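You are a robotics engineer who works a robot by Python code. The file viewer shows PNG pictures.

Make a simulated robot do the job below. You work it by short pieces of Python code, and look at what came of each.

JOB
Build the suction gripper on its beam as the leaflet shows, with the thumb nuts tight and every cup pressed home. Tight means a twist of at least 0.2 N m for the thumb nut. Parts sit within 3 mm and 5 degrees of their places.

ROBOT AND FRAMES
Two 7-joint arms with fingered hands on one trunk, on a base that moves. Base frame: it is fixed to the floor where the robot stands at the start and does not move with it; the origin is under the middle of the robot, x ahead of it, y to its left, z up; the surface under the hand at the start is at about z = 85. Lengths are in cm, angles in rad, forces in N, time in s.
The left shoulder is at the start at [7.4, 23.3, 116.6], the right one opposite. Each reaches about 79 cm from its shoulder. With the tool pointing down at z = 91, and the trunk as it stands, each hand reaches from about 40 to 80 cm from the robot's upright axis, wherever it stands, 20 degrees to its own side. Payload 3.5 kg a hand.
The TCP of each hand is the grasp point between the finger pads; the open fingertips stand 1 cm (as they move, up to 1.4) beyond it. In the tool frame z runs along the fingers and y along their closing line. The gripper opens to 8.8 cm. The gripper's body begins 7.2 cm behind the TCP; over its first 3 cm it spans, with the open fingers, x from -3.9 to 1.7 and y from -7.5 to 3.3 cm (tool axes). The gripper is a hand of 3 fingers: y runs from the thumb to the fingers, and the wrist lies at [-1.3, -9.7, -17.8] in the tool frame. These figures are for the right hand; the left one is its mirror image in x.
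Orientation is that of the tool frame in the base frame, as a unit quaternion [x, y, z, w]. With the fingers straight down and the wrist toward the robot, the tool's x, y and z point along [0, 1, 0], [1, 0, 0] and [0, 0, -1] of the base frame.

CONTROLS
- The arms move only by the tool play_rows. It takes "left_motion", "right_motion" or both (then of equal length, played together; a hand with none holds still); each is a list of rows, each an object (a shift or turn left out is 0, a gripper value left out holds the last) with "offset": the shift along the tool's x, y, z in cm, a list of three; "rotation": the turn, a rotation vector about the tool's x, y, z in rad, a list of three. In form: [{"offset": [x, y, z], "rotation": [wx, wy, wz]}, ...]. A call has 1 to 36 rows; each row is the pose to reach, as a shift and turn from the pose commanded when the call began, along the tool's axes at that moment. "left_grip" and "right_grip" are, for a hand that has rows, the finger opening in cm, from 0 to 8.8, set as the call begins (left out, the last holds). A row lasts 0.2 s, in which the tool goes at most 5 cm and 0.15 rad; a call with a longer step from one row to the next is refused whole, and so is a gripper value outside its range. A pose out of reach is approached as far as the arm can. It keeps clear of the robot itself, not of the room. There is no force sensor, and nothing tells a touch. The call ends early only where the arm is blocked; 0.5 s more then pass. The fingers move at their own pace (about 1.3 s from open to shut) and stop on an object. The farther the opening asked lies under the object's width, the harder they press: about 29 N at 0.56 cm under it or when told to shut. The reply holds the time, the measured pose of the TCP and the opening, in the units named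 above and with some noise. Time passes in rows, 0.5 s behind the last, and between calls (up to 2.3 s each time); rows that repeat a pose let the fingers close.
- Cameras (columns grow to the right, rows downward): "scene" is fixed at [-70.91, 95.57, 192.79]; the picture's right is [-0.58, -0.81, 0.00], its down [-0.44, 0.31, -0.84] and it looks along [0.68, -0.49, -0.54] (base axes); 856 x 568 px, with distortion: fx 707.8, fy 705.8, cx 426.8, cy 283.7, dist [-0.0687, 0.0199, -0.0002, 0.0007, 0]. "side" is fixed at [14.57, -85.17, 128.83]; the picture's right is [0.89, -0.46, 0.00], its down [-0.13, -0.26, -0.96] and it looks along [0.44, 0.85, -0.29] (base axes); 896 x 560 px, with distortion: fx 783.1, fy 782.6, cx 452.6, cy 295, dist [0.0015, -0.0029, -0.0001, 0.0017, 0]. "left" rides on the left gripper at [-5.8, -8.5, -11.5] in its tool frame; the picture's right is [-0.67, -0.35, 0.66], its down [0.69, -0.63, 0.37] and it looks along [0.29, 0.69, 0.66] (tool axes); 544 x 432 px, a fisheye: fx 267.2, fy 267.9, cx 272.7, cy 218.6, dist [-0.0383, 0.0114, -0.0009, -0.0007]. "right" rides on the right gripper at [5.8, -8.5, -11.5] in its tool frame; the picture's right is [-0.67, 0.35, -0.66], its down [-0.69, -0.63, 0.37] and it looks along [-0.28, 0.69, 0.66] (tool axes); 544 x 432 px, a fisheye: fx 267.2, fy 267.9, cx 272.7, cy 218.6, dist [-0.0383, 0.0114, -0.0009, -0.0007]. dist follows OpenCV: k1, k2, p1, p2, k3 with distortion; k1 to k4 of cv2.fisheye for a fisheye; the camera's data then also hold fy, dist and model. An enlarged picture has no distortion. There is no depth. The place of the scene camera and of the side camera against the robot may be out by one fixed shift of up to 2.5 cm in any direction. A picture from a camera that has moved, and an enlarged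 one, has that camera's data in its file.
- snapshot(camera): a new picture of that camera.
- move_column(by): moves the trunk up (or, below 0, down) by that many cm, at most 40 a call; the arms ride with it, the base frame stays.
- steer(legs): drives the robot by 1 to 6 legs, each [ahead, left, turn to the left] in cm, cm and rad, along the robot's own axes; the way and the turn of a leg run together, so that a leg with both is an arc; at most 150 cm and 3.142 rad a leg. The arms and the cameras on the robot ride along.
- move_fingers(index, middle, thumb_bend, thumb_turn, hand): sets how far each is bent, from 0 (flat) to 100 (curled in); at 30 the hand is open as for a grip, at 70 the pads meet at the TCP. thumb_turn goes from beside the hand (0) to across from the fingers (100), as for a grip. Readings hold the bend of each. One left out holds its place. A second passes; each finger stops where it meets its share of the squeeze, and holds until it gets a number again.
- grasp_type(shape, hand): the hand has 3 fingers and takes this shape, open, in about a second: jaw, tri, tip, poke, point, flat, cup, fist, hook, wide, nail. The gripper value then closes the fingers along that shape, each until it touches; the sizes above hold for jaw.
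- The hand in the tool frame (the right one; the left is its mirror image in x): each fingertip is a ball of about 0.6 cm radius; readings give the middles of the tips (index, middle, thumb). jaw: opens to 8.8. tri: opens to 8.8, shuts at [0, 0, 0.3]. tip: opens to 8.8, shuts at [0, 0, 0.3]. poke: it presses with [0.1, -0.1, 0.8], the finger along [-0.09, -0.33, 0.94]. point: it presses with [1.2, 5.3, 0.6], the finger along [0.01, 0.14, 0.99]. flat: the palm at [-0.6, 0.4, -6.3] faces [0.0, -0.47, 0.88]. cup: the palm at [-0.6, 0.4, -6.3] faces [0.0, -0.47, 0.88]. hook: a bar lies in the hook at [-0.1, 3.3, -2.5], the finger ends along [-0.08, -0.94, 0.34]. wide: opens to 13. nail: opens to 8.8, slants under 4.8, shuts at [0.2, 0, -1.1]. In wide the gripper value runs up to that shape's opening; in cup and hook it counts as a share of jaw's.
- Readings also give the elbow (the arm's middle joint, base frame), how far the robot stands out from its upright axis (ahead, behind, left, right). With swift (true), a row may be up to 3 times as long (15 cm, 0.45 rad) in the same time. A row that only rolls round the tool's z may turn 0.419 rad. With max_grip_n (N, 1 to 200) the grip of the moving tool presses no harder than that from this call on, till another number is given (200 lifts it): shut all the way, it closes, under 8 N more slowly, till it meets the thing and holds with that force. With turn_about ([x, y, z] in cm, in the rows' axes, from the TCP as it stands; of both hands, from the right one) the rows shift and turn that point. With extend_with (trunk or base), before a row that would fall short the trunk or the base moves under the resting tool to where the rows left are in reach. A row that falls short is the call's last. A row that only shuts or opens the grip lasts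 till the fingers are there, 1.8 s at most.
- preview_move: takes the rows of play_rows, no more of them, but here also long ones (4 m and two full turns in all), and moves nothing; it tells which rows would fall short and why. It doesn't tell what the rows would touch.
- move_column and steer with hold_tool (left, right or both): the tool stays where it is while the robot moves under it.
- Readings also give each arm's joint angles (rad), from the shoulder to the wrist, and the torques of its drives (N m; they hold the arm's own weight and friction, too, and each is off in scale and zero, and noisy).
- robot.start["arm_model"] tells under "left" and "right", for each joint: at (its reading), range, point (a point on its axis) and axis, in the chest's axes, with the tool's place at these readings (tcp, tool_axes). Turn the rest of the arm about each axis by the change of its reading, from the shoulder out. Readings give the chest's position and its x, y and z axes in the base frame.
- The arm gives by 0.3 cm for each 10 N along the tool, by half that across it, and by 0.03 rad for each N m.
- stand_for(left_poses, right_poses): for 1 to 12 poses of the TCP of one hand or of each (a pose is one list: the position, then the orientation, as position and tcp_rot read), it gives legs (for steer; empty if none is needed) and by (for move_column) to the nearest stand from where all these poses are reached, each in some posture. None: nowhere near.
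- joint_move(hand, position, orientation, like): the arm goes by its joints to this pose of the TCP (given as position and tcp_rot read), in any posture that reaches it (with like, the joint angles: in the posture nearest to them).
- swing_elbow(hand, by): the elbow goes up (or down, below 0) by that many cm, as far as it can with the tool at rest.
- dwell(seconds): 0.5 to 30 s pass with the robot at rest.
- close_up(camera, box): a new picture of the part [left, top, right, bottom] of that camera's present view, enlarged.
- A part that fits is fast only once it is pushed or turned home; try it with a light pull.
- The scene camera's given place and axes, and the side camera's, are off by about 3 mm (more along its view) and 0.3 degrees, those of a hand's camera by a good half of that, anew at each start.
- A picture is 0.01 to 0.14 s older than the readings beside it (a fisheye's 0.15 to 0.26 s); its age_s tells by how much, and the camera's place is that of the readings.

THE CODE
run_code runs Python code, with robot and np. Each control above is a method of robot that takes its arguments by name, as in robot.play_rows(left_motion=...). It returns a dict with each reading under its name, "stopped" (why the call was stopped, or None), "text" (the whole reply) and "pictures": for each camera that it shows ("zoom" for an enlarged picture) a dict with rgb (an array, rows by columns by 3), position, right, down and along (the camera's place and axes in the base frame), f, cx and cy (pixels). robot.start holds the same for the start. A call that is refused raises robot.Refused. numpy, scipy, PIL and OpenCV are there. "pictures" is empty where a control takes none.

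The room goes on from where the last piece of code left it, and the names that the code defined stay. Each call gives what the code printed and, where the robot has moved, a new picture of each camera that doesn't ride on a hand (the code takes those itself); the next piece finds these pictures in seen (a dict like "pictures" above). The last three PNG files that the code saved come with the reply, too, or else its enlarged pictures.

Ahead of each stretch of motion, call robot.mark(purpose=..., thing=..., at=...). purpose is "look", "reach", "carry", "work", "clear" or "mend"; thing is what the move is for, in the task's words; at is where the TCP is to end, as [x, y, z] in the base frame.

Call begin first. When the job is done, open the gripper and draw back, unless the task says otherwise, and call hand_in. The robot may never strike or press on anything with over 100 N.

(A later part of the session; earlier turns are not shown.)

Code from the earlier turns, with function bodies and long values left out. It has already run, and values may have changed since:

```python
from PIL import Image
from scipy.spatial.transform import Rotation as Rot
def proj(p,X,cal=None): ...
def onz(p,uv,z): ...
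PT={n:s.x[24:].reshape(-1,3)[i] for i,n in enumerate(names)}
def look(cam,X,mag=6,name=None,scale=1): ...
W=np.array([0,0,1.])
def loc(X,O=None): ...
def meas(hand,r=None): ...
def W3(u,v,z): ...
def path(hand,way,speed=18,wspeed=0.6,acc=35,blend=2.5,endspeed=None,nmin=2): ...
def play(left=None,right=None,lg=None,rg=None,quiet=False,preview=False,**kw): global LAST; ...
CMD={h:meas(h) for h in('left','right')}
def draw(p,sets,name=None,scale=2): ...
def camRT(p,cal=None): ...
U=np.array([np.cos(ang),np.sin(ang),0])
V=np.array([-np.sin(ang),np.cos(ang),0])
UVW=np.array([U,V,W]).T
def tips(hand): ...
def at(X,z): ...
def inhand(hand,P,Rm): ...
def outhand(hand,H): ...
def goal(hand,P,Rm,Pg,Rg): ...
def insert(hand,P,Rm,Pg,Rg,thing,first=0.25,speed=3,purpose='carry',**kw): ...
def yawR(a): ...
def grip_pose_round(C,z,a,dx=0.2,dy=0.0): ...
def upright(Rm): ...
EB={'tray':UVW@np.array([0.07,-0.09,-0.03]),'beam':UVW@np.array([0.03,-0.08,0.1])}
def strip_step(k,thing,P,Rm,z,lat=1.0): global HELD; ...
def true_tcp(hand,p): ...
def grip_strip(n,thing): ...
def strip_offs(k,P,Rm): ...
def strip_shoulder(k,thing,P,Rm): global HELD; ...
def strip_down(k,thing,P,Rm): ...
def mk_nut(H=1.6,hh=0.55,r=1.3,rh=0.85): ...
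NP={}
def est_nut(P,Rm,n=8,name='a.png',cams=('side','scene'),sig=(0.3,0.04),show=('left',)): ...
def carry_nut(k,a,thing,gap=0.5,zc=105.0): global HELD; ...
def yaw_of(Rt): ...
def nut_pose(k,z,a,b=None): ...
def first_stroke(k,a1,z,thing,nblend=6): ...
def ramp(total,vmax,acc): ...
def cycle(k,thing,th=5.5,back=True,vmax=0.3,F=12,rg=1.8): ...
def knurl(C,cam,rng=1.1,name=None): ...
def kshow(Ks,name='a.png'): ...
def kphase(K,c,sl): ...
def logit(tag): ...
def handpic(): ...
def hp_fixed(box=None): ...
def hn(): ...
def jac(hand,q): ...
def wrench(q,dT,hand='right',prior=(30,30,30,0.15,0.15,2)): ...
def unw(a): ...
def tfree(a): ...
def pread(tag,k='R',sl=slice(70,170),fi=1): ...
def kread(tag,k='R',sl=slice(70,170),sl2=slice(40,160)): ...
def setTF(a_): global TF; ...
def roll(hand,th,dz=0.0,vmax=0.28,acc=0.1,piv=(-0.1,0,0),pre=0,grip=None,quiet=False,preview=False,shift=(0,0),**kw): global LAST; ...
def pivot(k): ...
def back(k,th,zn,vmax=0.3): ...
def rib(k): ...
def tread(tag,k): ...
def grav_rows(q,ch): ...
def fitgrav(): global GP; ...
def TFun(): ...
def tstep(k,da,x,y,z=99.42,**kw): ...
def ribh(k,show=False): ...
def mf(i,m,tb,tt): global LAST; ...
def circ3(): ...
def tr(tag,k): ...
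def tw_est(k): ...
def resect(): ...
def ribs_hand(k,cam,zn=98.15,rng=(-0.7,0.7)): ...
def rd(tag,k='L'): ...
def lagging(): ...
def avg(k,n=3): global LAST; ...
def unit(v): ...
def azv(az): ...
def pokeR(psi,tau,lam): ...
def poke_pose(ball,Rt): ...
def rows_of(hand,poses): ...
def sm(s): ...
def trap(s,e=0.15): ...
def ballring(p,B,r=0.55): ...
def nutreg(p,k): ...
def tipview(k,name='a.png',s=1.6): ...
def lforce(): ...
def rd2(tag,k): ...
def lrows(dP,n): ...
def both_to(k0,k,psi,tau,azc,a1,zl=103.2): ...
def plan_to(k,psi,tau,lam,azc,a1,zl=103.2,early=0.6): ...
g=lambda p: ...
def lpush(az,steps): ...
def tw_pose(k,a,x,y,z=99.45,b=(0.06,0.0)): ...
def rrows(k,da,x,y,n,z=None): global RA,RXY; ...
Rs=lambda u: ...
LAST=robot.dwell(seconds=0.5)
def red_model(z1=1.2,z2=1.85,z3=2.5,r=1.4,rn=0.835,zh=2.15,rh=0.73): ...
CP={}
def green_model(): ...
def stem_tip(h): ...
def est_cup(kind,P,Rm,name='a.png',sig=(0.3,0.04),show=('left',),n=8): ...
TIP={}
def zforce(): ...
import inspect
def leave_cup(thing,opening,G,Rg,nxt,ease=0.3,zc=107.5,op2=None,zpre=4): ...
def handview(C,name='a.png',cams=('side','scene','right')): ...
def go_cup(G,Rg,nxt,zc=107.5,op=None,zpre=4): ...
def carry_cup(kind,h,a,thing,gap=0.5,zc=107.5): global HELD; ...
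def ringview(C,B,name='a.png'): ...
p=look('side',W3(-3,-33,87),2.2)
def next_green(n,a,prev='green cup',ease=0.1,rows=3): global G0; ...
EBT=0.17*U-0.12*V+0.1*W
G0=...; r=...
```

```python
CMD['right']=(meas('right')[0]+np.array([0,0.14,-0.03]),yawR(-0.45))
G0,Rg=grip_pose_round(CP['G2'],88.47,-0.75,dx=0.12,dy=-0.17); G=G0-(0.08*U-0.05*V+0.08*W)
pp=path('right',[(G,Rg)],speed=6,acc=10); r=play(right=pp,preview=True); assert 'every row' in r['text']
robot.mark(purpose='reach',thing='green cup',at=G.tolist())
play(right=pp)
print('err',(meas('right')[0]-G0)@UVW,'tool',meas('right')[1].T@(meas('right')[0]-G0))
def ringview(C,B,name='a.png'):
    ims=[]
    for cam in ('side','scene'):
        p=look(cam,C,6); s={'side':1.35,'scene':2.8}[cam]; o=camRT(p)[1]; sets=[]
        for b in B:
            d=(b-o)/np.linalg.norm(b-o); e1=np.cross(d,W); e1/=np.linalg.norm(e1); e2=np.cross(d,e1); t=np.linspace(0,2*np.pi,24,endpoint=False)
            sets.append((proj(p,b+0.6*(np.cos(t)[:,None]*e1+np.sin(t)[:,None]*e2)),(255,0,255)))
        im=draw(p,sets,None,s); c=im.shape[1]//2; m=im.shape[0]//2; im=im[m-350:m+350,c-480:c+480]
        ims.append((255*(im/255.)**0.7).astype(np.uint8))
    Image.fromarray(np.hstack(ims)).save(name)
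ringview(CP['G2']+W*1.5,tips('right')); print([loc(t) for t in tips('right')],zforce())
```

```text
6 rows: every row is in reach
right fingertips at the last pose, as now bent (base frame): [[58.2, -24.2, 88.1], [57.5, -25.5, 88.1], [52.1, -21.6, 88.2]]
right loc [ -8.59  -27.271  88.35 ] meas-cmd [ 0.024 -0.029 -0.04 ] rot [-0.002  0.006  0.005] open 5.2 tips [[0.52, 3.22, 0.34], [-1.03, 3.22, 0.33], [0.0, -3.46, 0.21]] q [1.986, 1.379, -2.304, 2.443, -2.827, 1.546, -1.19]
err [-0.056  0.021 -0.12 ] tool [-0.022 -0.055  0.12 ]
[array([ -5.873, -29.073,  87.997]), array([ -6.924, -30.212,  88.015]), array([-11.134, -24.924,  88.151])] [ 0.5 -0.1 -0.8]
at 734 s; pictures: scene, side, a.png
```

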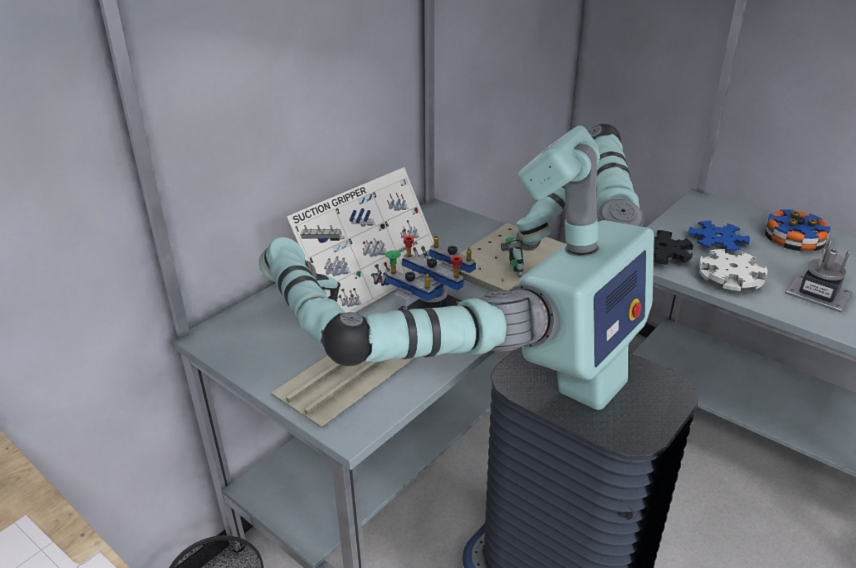

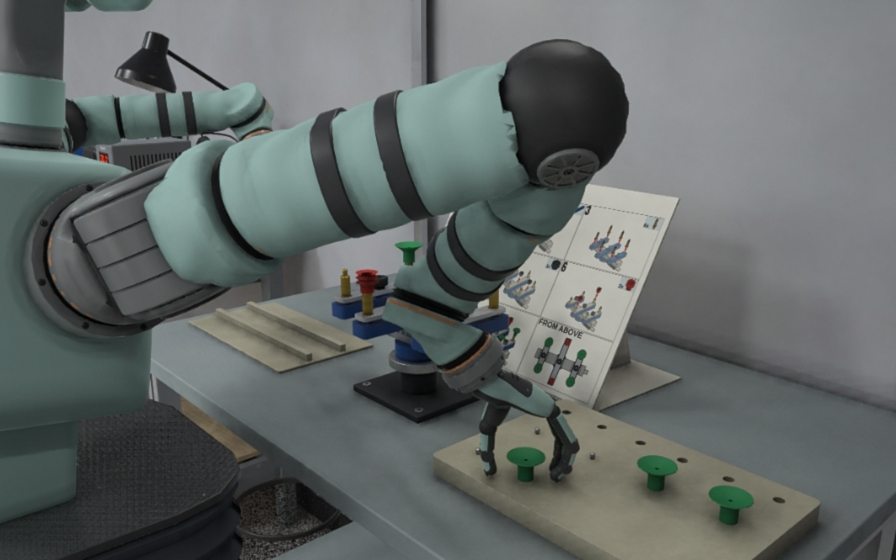

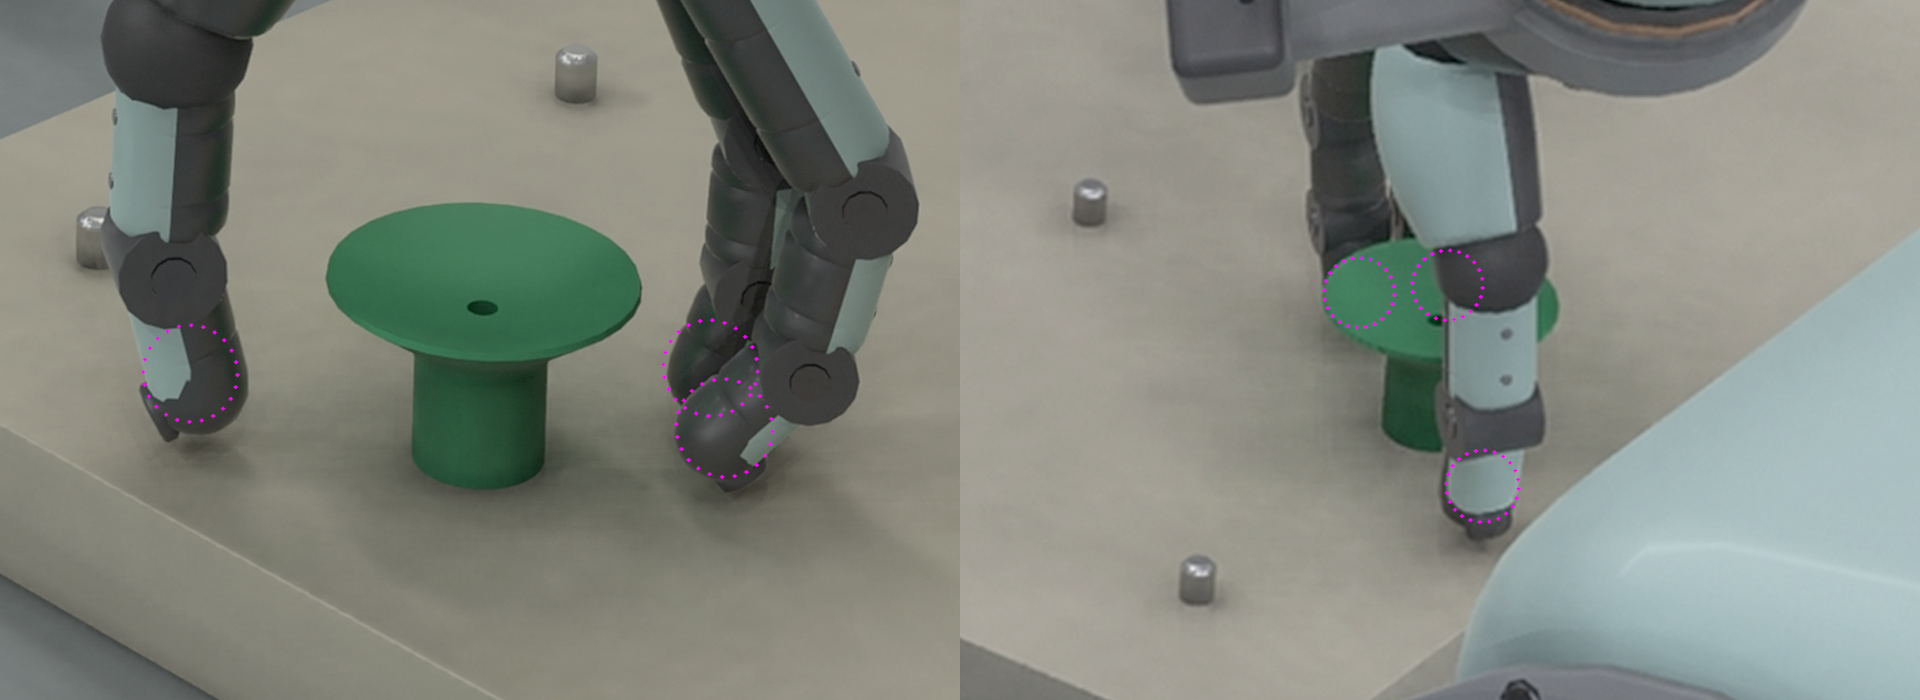

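```python
c,Rc=CMD['right']; c2=c+W*0.1
robot.mark(purpose='reach',thing='green cup',at=c2.tolist())
play(right=[(c2,Rc)]*5,rg=1.0,max_grip_n=12)
P,Rm=est_cup('G',CP['G2']+W*0.1,UVW,show=('right',),sig=(0.3,0.08),n=12)
HELD=inhand('right',P,Rm); print(HELD[0], zforce(), [loc(t) for t in tips('right')])
```

```text
right loc [ -8.464 -27.263  88.44 ] meas-cmd [ 0.151 -0.021 -0.05 ] rot [-0.002  0.006  0.005] open 1.74 tips [[0.52, 1.24, 0.31], [-0.94, 1.18, 0.33], [0.03, -1.16, 0.12]] q [1.99, 1.381, -2.304, 2.445, -2.827, 1.55, -1.19]
  fit inliers [('side', 65, 94), ('scene', 55, 105)] sd [0.015 0.019 0.012 0.007 0.016 0.078]
 cup [ -8.481 -27.394  87.273] tilt [-0.118 -0.166]
[-0.102  0.08   1.167] [-1.2  1.4  1.9] [array([ -7.202, -27.722,  88.123]), array([ -8.236, -28.754,  88.111]), array([ -9.297, -26.454,  88.323])]
at 735 s; pictures: scene, side, a.png
```

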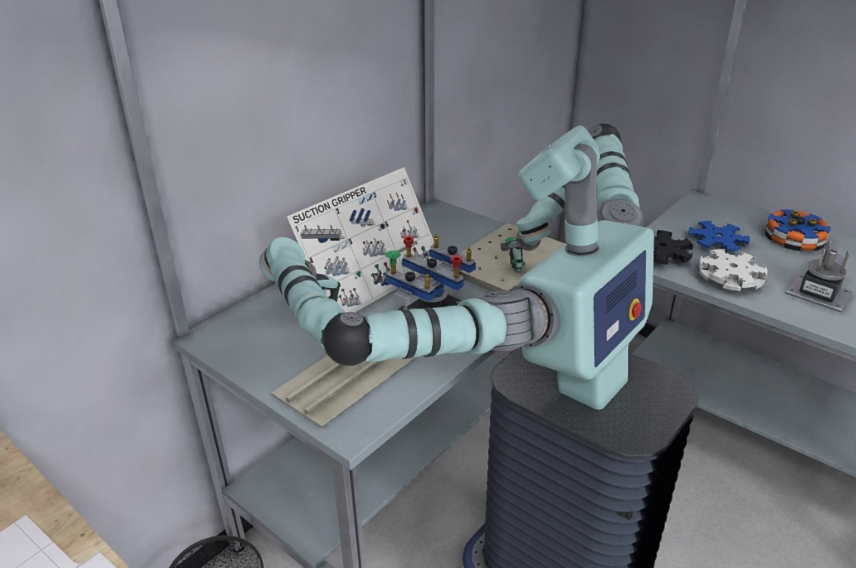

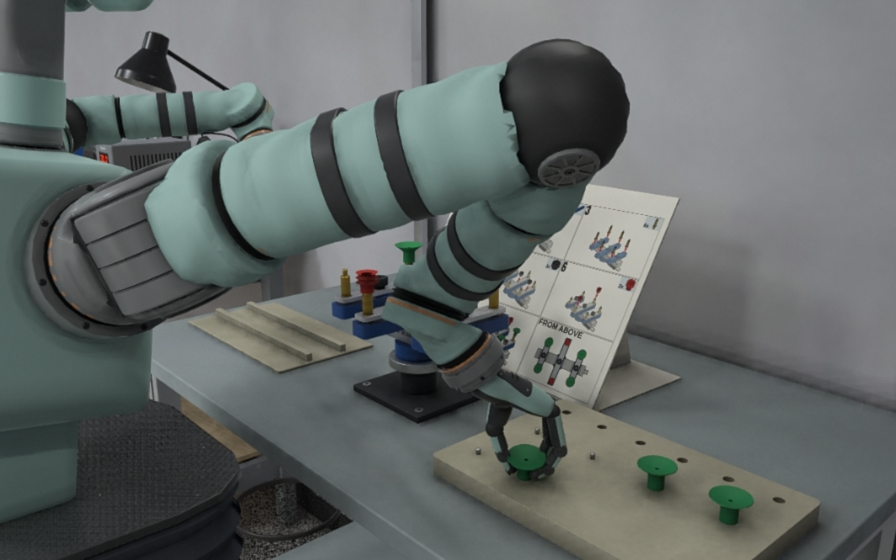

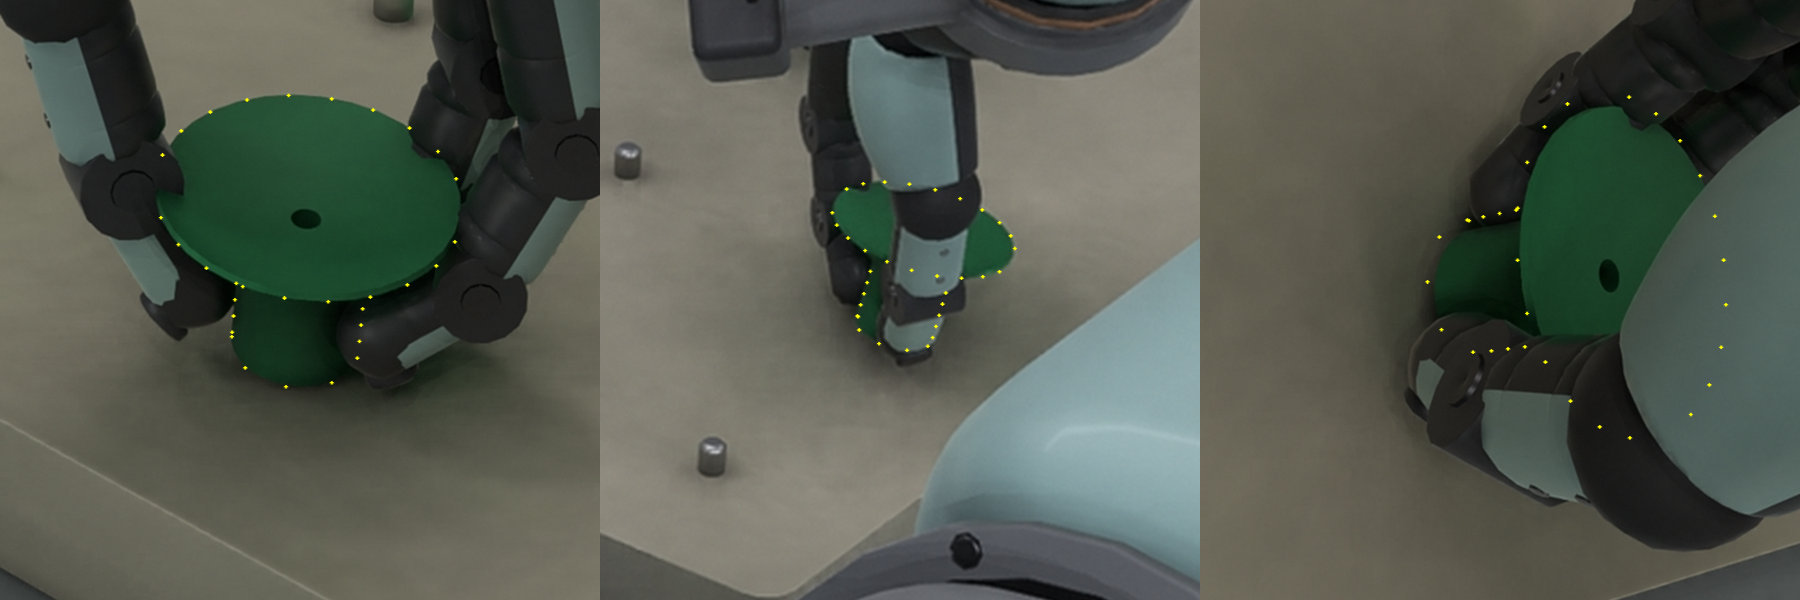

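```python
def carry_cup(kind,h,a,thing,gap=0.8,zc=107.5):
    global HELD
    Rt=yawR(a); ax=Rt@HELD[1][:,2]; k=np.cross(ax,W); Rt=Rot.from_rotvec(k/np.linalg.norm(k)*np.arcsin(np.linalg.norm(k))).as_matrix()@Rt
    Pg=TIP[h]+[0,0,gap]-Rt@HELD[0]-EB['beam']; c,Rc=CMD['right']
    pp=path('right',[(c+[0,0,3.5],Rc,0.5),(at(c,zc),None,7),(at(Pg,zc),Rt,2.0),(Pg,Rt)],speed=16,acc=12,endspeed=15)
    r=play(right=pp,preview=True); assert 'every row' in r['text']
    robot.mark(purpose='carry',thing=thing,at=Pg.tolist())
    play(right=pp)
    P,Rm=est_cup(kind,*outhand('right',HELD),sig=(0.4,0.15),n=20); HELD=inhand('right',P,Rm); print(HELD[0],(P-TIP[h])@UVW,zforce()); return P,Rm
P,Rm=carry_cup('G','Ln',-0.2,'green cup',gap=0.8,zc=107.0)
```

```text
23 rows: every row is in reach
right fingertips at the last pose, as now bent (base frame): [[49.8, 13.1, 103.1], [49.9, 11.8, 103.4], [47.5, 12.5, 103.4]]
right loc [ -5.755   9.155 103.47 ] meas-cmd [-0.119  0.225 -0.171] rot [-0.005  0.007  0.005] open 1.51 tips [[0.47, 0.91, 0.08], [-1.05, 1.07, 0.31], [-0.12, -1.14, 0.1]] q [2.421, 0.387, -1.782, 1.791, -2.033, 1.707, -1.737]
  fit inliers [('side', 60, 105), ('scene', 33, 105)] sd [0.017 0.023 0.009 0.012 0.012 0.149]
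 cup [ -5.766   8.82  102.593] tilt [ 0.056 -0.087]
[-0.136  0.038  0.928] [-0.223  0.315  0.723] [ 0.7  0.4 -0.1]
at 741 s; pictures: scene, side, a.png
```

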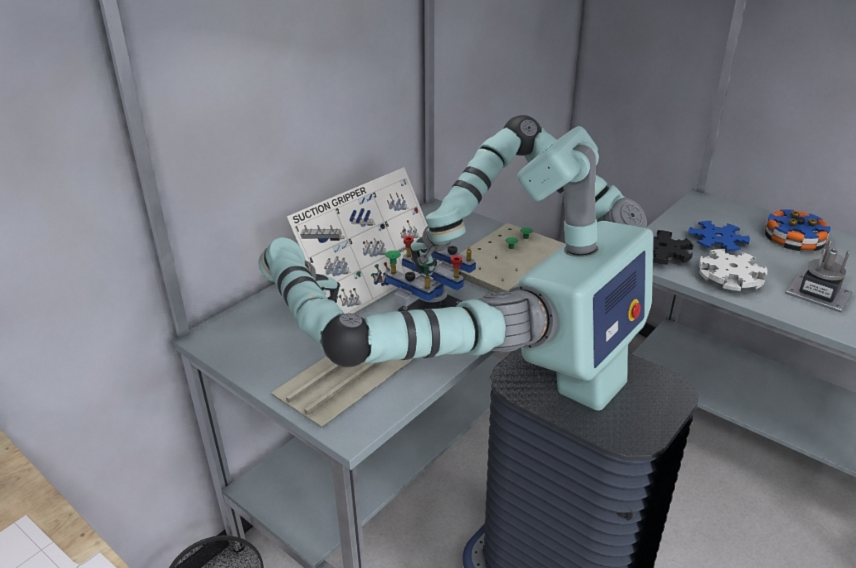

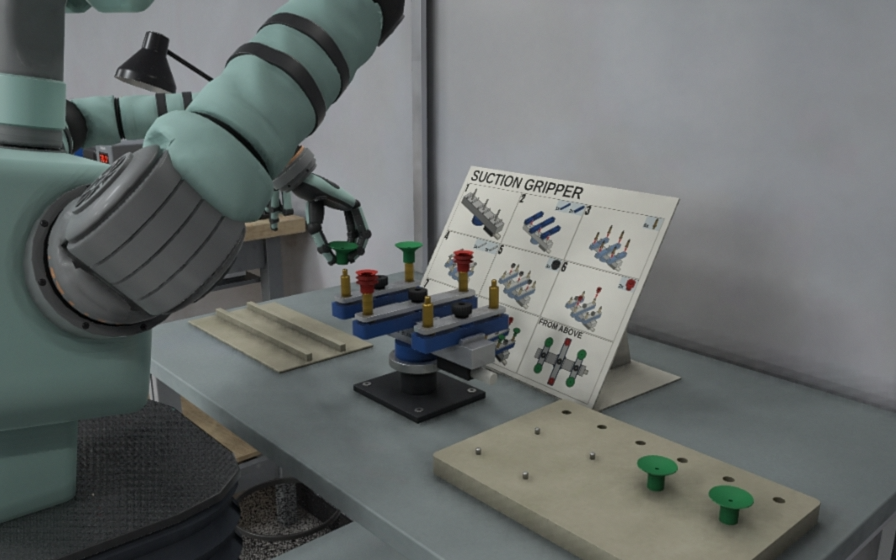

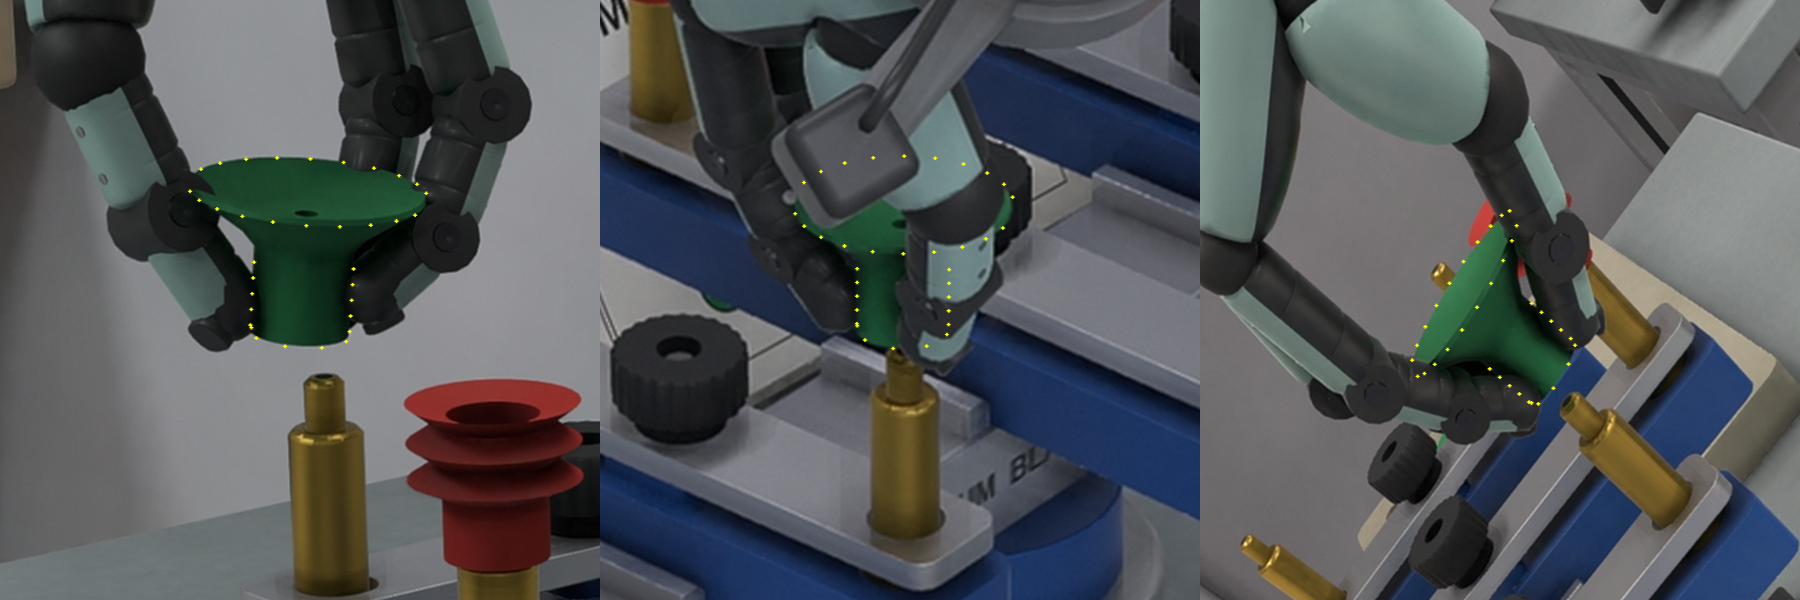

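```python
def move_cup(P,Rm,Pg,thing,speed=2.5,first=0.0):
    Pc,Rc=goal('right',P,Rm,Pg,upright(Rm)); pp=path('right',[(Pc,Rc)],speed=speed,wspeed=0.25,acc=4)
    r=play(right=pp,preview=True); assert 'every row' in r['text']
    robot.mark(purpose='carry',thing=thing,at=Pc.tolist()); play(right=pp)
move_cup(P,Rm,TIP['Ln']+0.2*W,'green cup')
P,Rm=est_cup('G',TIP['Ln']+0.2*W,upright(Rm),sig=(0.3,0.08),n=14); print((P-TIP['Ln'])@UVW,zforce())
```

```text
5 rows: every row is in reach
right fingertips at the last pose, as now bent (base frame): [[49.8, 12.9, 102.7], [50.0, 11.5, 103.1], [47.7, 12.2, 102.8]]
right loc [ -5.502   8.819 102.88 ] meas-cmd [-0.031  0.113 -0.231] rot [-0.002  0.004  0.002] open 1.51 tips [[0.47, 0.91, 0.08], [-1.05, 1.07, 0.31], [-0.12, -1.14, 0.1]] q [2.457, 0.318, -1.833, 1.773, -2.058, 1.745, -1.742]
  fit inliers [('side', 66, 105), ('scene', 15, 102)] sd [0.018 0.034 0.011 0.005 0.005 0.08 ]
 cup [ -5.546   8.467 102.046] tilt [-0.001 -0.001]
[-0.003 -0.038  0.176] [ 0.7  0.3 -0.3]
at 742 s; pictures: scene, side, a.png
```

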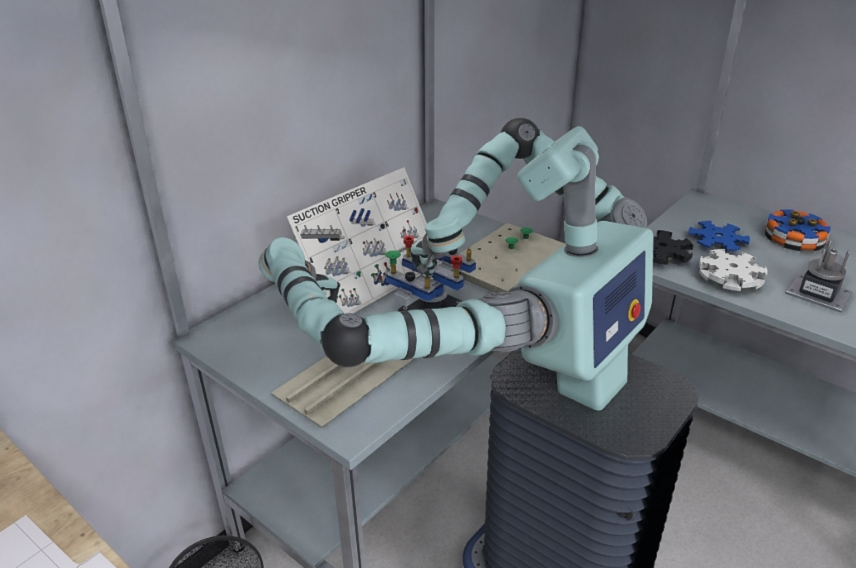

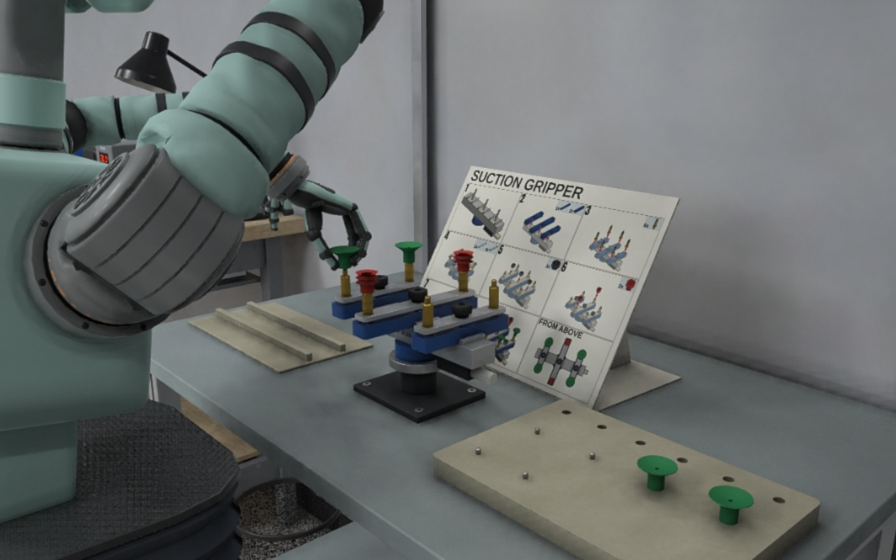

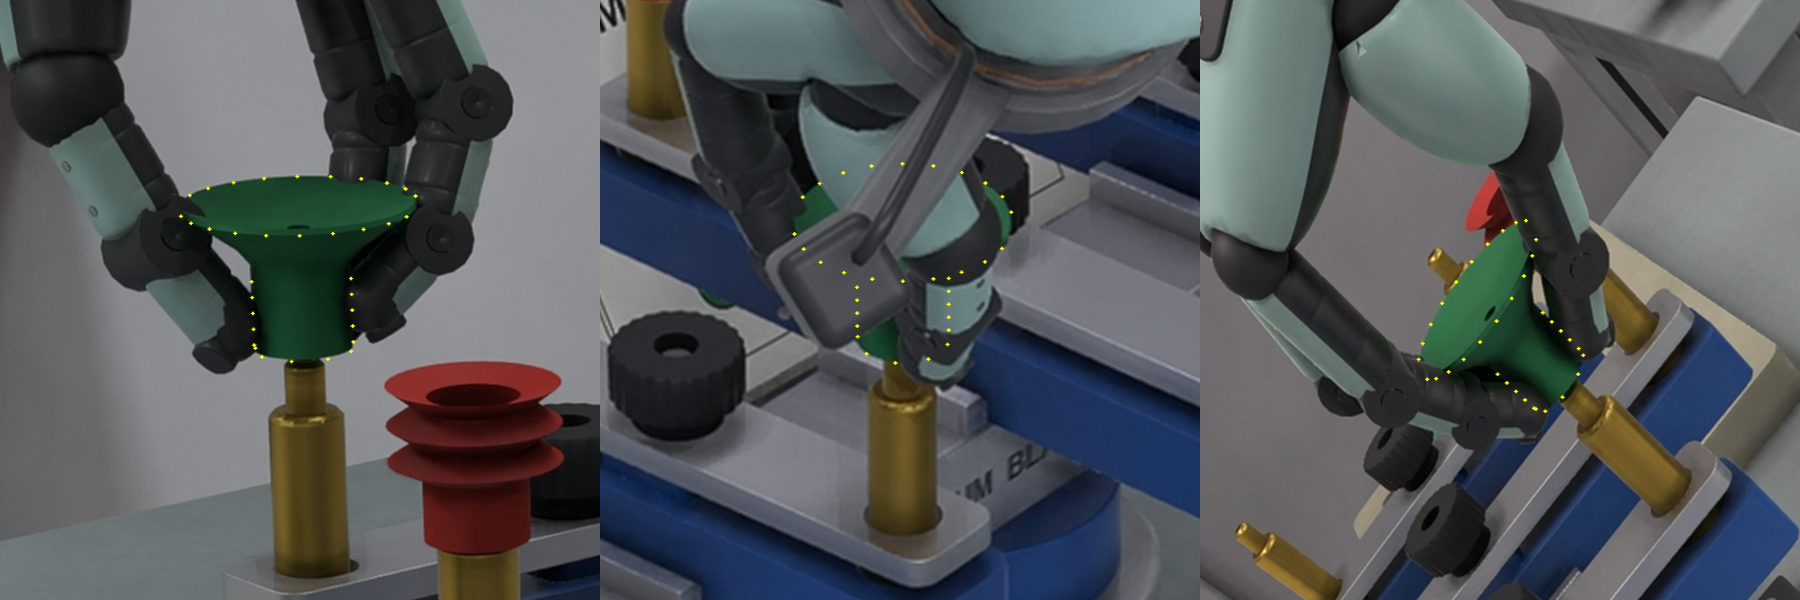

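```python
insert('right',P,Rm,at(TIP['Ln'],101.3),Rm,'green cup',first=0.2,speed=2)
print(zforce())
P,Rm=est_cup('G',at(TIP['Ln'],101.3),upright(Rm),sig=(0.3,0.06),n=14)
print((P-TIP['Ln'])@UVW)
```

```text
right loc [ -5.643   8.835 102.32 ] meas-cmd [-0.174  0.091 -0.044] rot [-0.002  0.004  0.002] open 1.52 tips [[0.47, 0.91, 0.08], [-1.05, 1.07, 0.31], [-0.02, -1.14, 0.08]] q [2.447, 0.309, -1.836, 1.777, -2.066, 1.74, -1.726]
[-0.2  0.9 -0.8]
  fit inliers [('side', 71, 105), ('scene', 15, 102)] sd [0.017 0.031 0.01  0.005 0.006 0.06 ]
 cup [ -5.549   8.498 101.394] tilt [-0.005  0.002]
[-0.006 -0.007 -0.476]
at 743 s; pictures: scene, side, a.png
```

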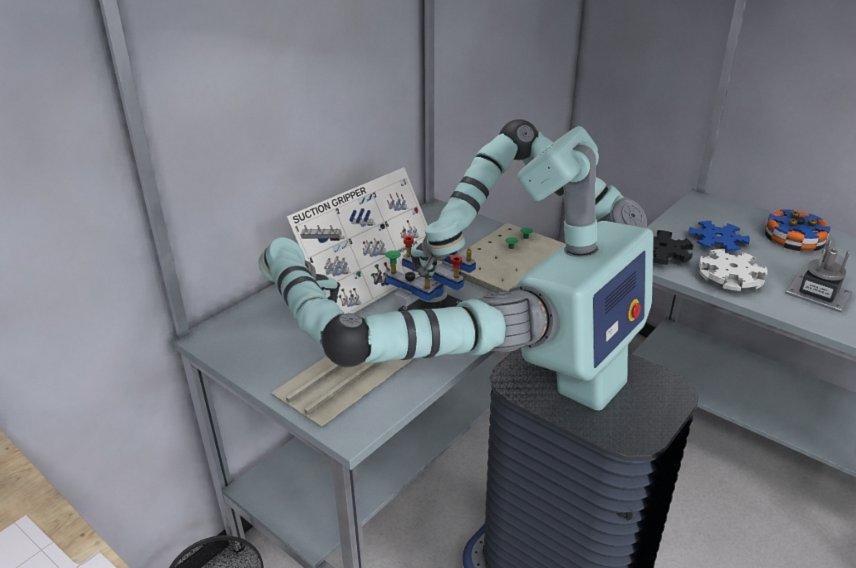

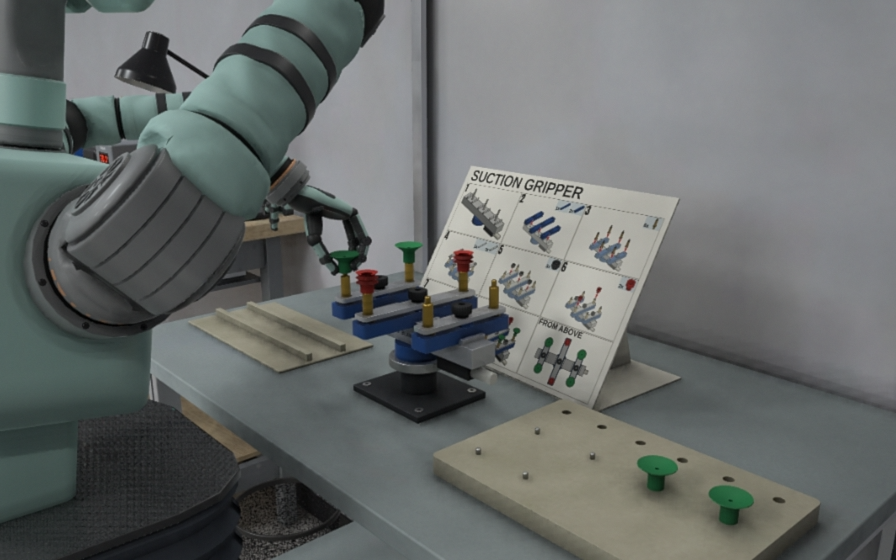

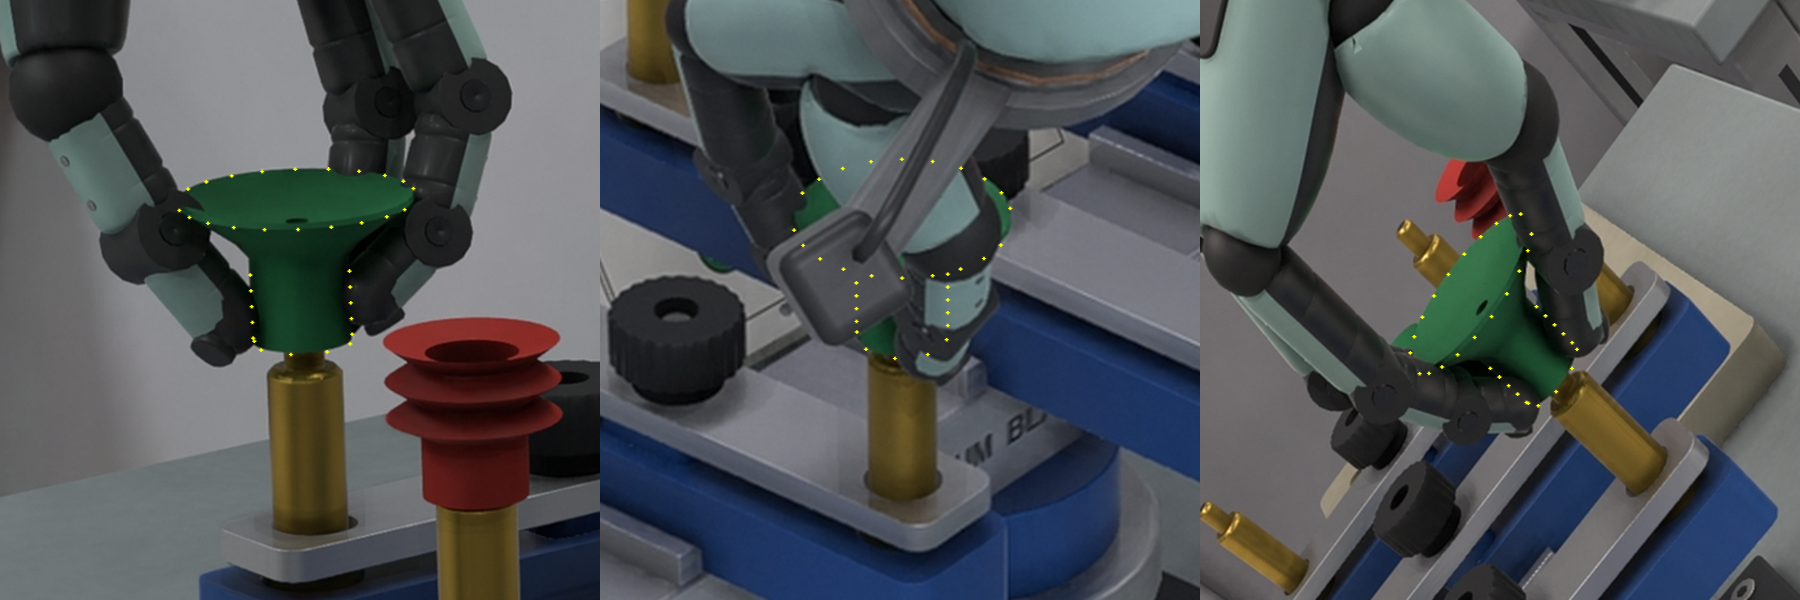

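```python
def press_cup(P,Rm,h,over=0.6):
    c,Rc=CMD['right']; d=P[2]-100.94+over
    robot.mark(purpose='work',thing='green cup',at=(c-W*d).tolist())
    play(right=path('right',[(c-W*d,Rc)],speed=1.8,acc=3.5),max_grip_n=20)
    print(zforce())
    P,Rm=est_cup('G',at(P,100.96),Rm,n=10); print((P-TIP[h])@UVW); return P,Rm
def pull_cup(P,Rm,h,d):
    c,Rc=CMD['right']; Ph=P.copy()
    robot.mark(purpose='work',thing='green cup',at=(c+W*d).tolist())
    play(right=path('right',[(c+W*d,Rc)],speed=2.5,acc=5))
    print(zforce())
    P,Rm=est_cup('G',P+W*0.05,Rm,n=10); print((P-TIP[h])@UVW,(P-Ph)@UVW); return P,Rm
P,Rm=press_cup(P,Rm,'Ln')
```

```text
right loc [ -5.466   9.037 101.4  ] meas-cmd [0.003 0.292 0.09 ] rot [-0.002  0.004  0.005] open 1.3 tips [[0.55, 0.6, 0.13], [-0.97, 1.18, 0.27], [0.1, -1.01, 0.08]] q [2.433, 0.295, -1.845, 1.773, -2.077, 1.731, -1.707]
[-2.3 -1.4 -7.8]
  fit inliers [('side', 84, 105), ('scene', 15, 102)] sd [0.016 0.029 0.01  0.005 0.005 0.04 ]
 cup [ -5.533   8.419 100.914] tilt [-0.005  0.003]
[ 0.01  -0.086 -0.956]
at 745 s; pictures: scene, side, a.png
```

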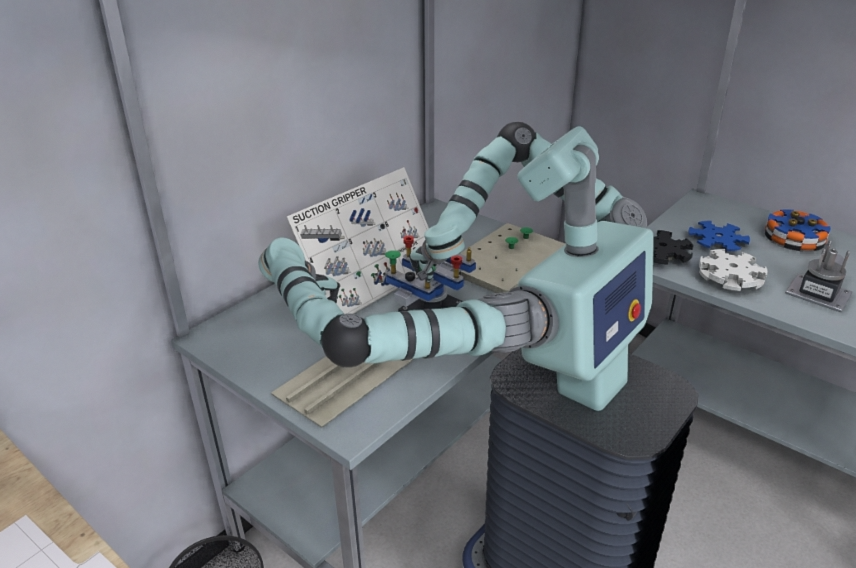

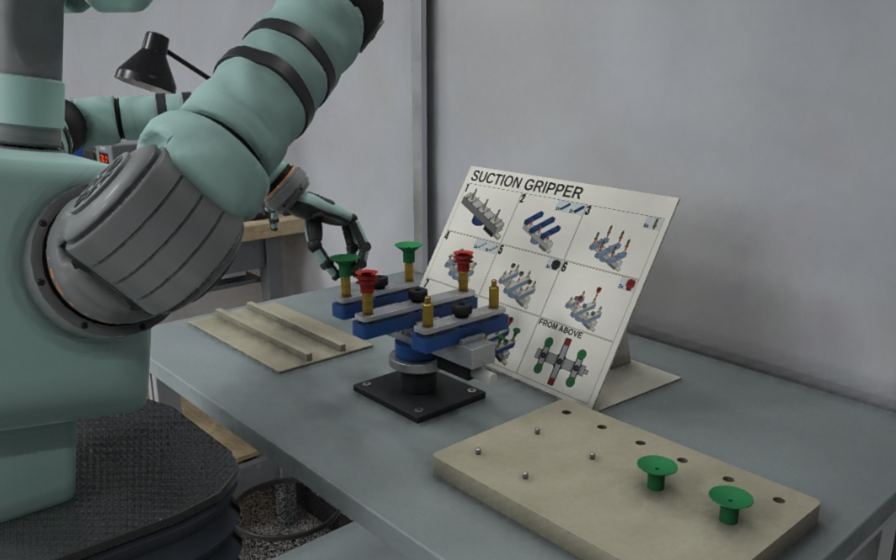

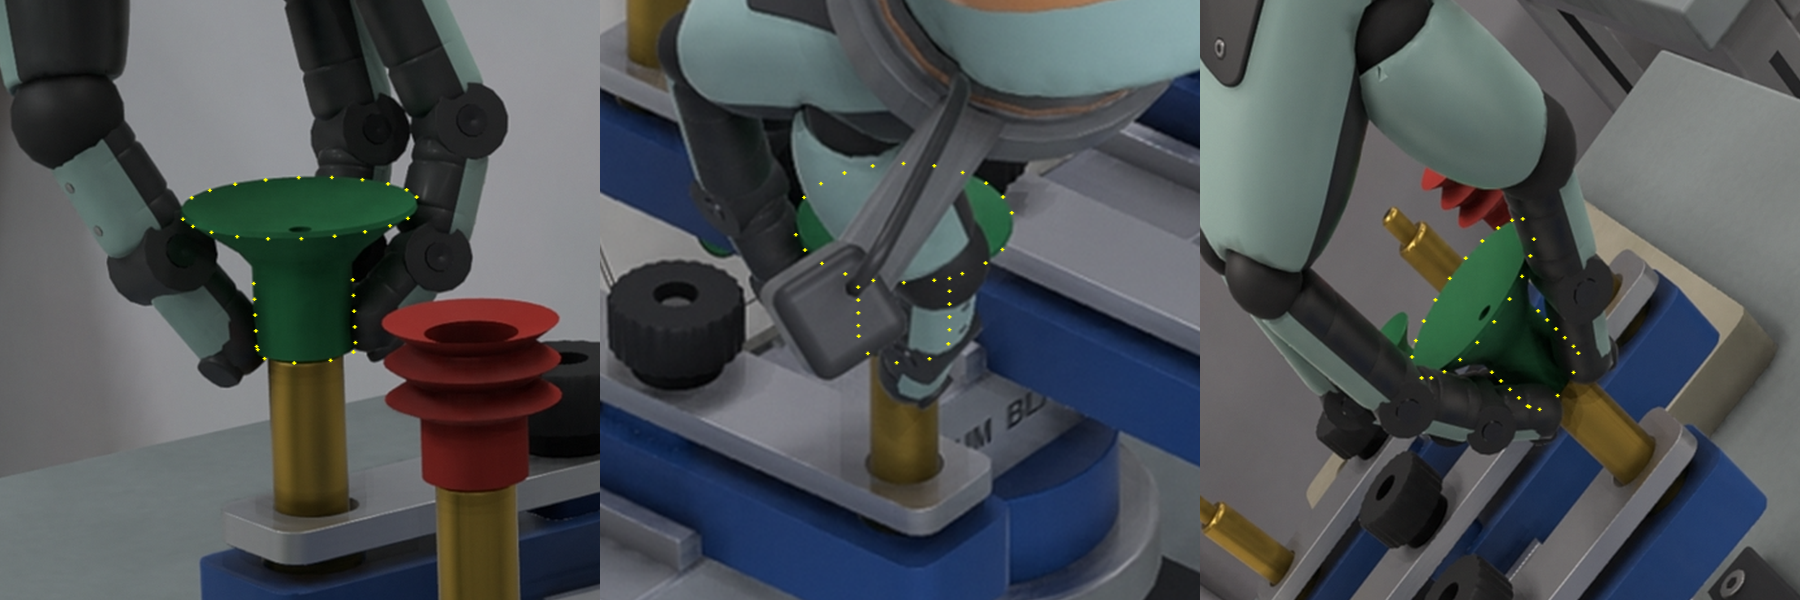

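```python
def pull_cup(P,Rm,h,d,n=8):
    c,Rc=CMD['right']; Ph=P.copy(); z0=meas('right')[0][2]
    robot.mark(purpose='work',thing='green cup',at=(c+W*d).tolist())
    play(right=path('right',[(c+W*d,Rc)],speed=2,acc=4),max_grip_n=n)
    print(zforce(),'hand rose',meas('right')[0][2]-z0)
    P,Rm=est_cup('G',P+W*0.05,Rm,n=10); print((P-TIP[h])@UVW,(P-Ph)@UVW); return P,Rm
P,Rm=pull_cup(P,Rm,'Ln',0.85)
```

```text
right loc [ -5.52    8.989 101.72 ] meas-cmd [-0.051  0.244 -0.44 ] rot [-0.003  0.006  0.005] open 1.31 tips [[0.4, 0.84, 0.21], [-0.99, 1.12, 0.3], [0.12, -1.2, 0.21]] q [2.442, 0.304, -1.841, 1.78, -2.07, 1.735, -1.714]
[-3.  -1.8  4.7] hand rose 0.3199999999999932
  fit inliers [('side', 82, 105), ('scene', 19, 102)] sd [0.017 0.031 0.01  0.004 0.005 0.04 ]
 cup [ -5.55    8.378 100.946] tilt [-0.008 -0.007]
[-0.007 -0.127 -0.924] [-0.018 -0.04   0.033]
at 746 s; pictures: scene, side, a.png
```

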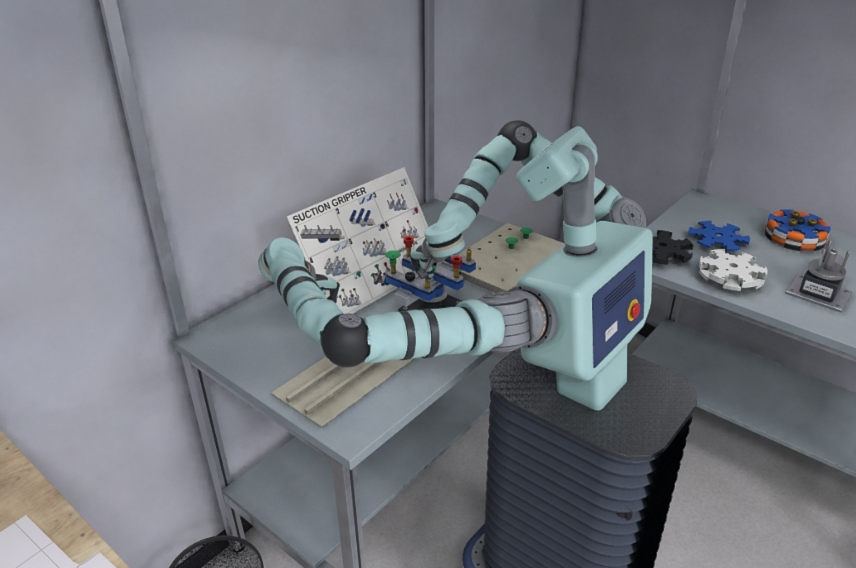

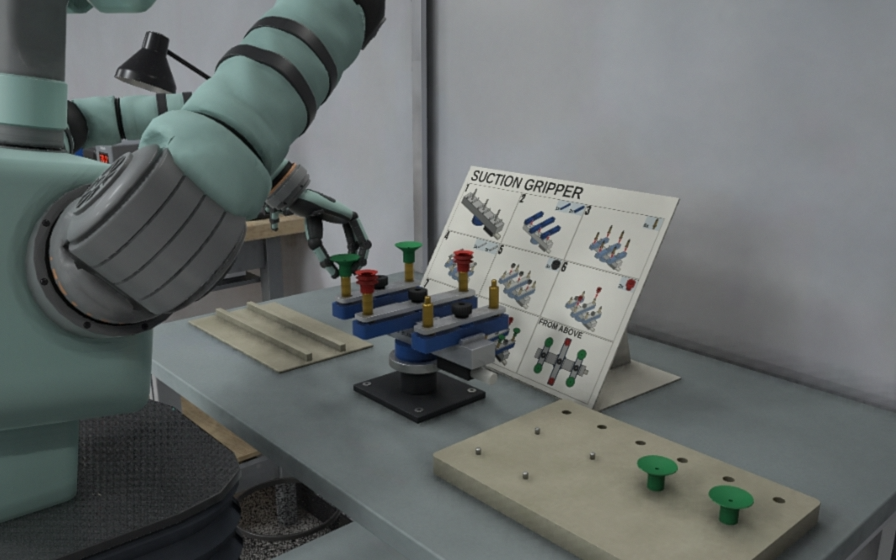

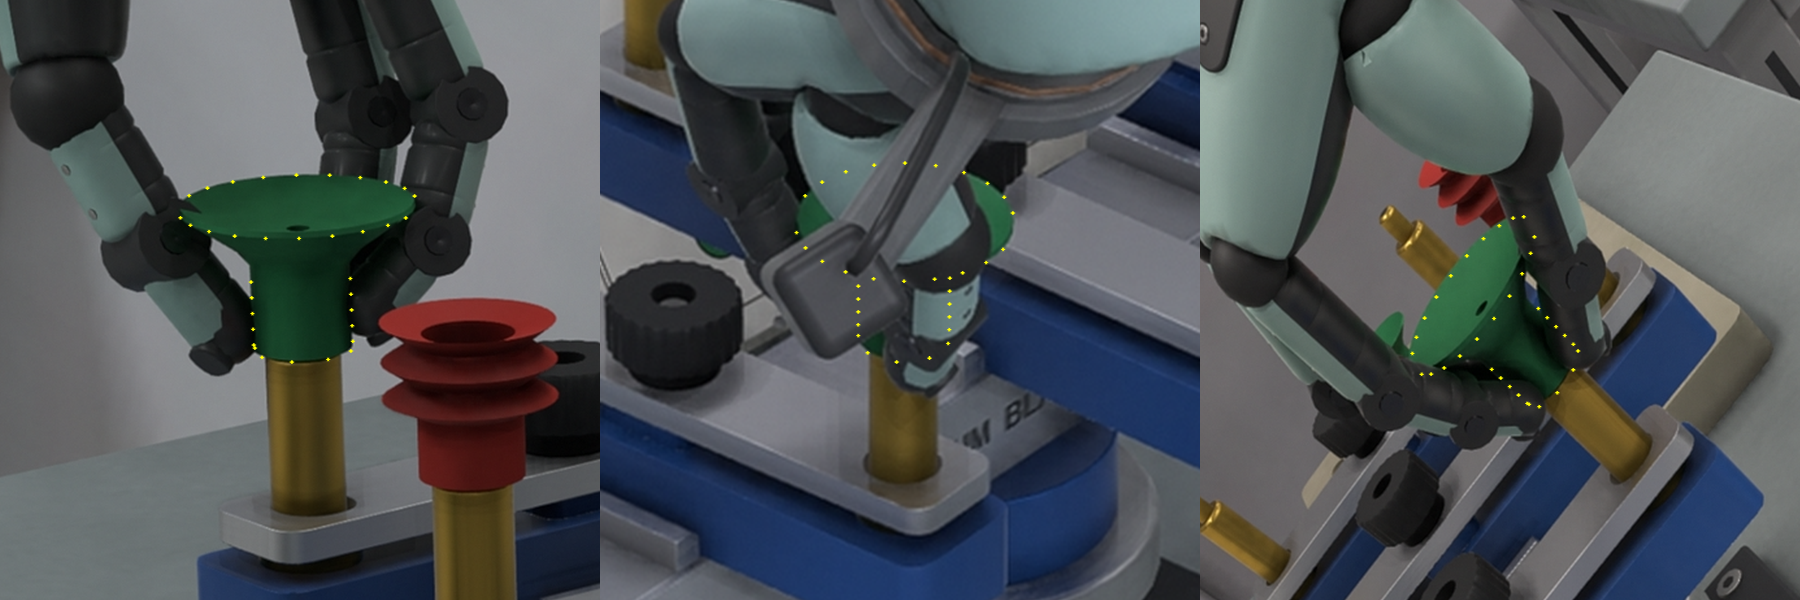

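```python
c,Rc=CMD['right']; Ph=P.copy(); d=0.16*U+0.1*V+0.1*W
robot.mark(purpose='work',thing='green cup',at=(c+d).tolist())
play(right=[(c+d*0.5,Rc),(c+d,Rc)])
print(zforce())
P,Rm=est_cup('G',P,Rm,n=10); print((P-TIP['Ln'])@UVW,(P-Ph)@UVW)
```

```text
right loc [ -5.448   8.908 101.76 ] meas-cmd [-0.139  0.063 -0.5  ] rot [-0.003  0.006  0.005] open 1.29 tips [[0.4, 0.84, 0.21], [-0.95, 1.07, 0.32], [0.13, -1.28, 0.19]] q [2.442, 0.302, -1.843, 1.772, -2.068, 1.735, -1.719]
[0.3 0.7 6. ]
  fit inliers [('side', 78, 105), ('scene', 22, 102)] sd [0.016 0.029 0.01  0.005 0.005 0.04 ]
 cup [ -5.527   8.392 100.947] tilt [ 0.002 -0.002]
[ 0.016 -0.113 -0.923] [0.023 0.014 0.   ]
at 747 s; pictures: scene, side, a.png
```

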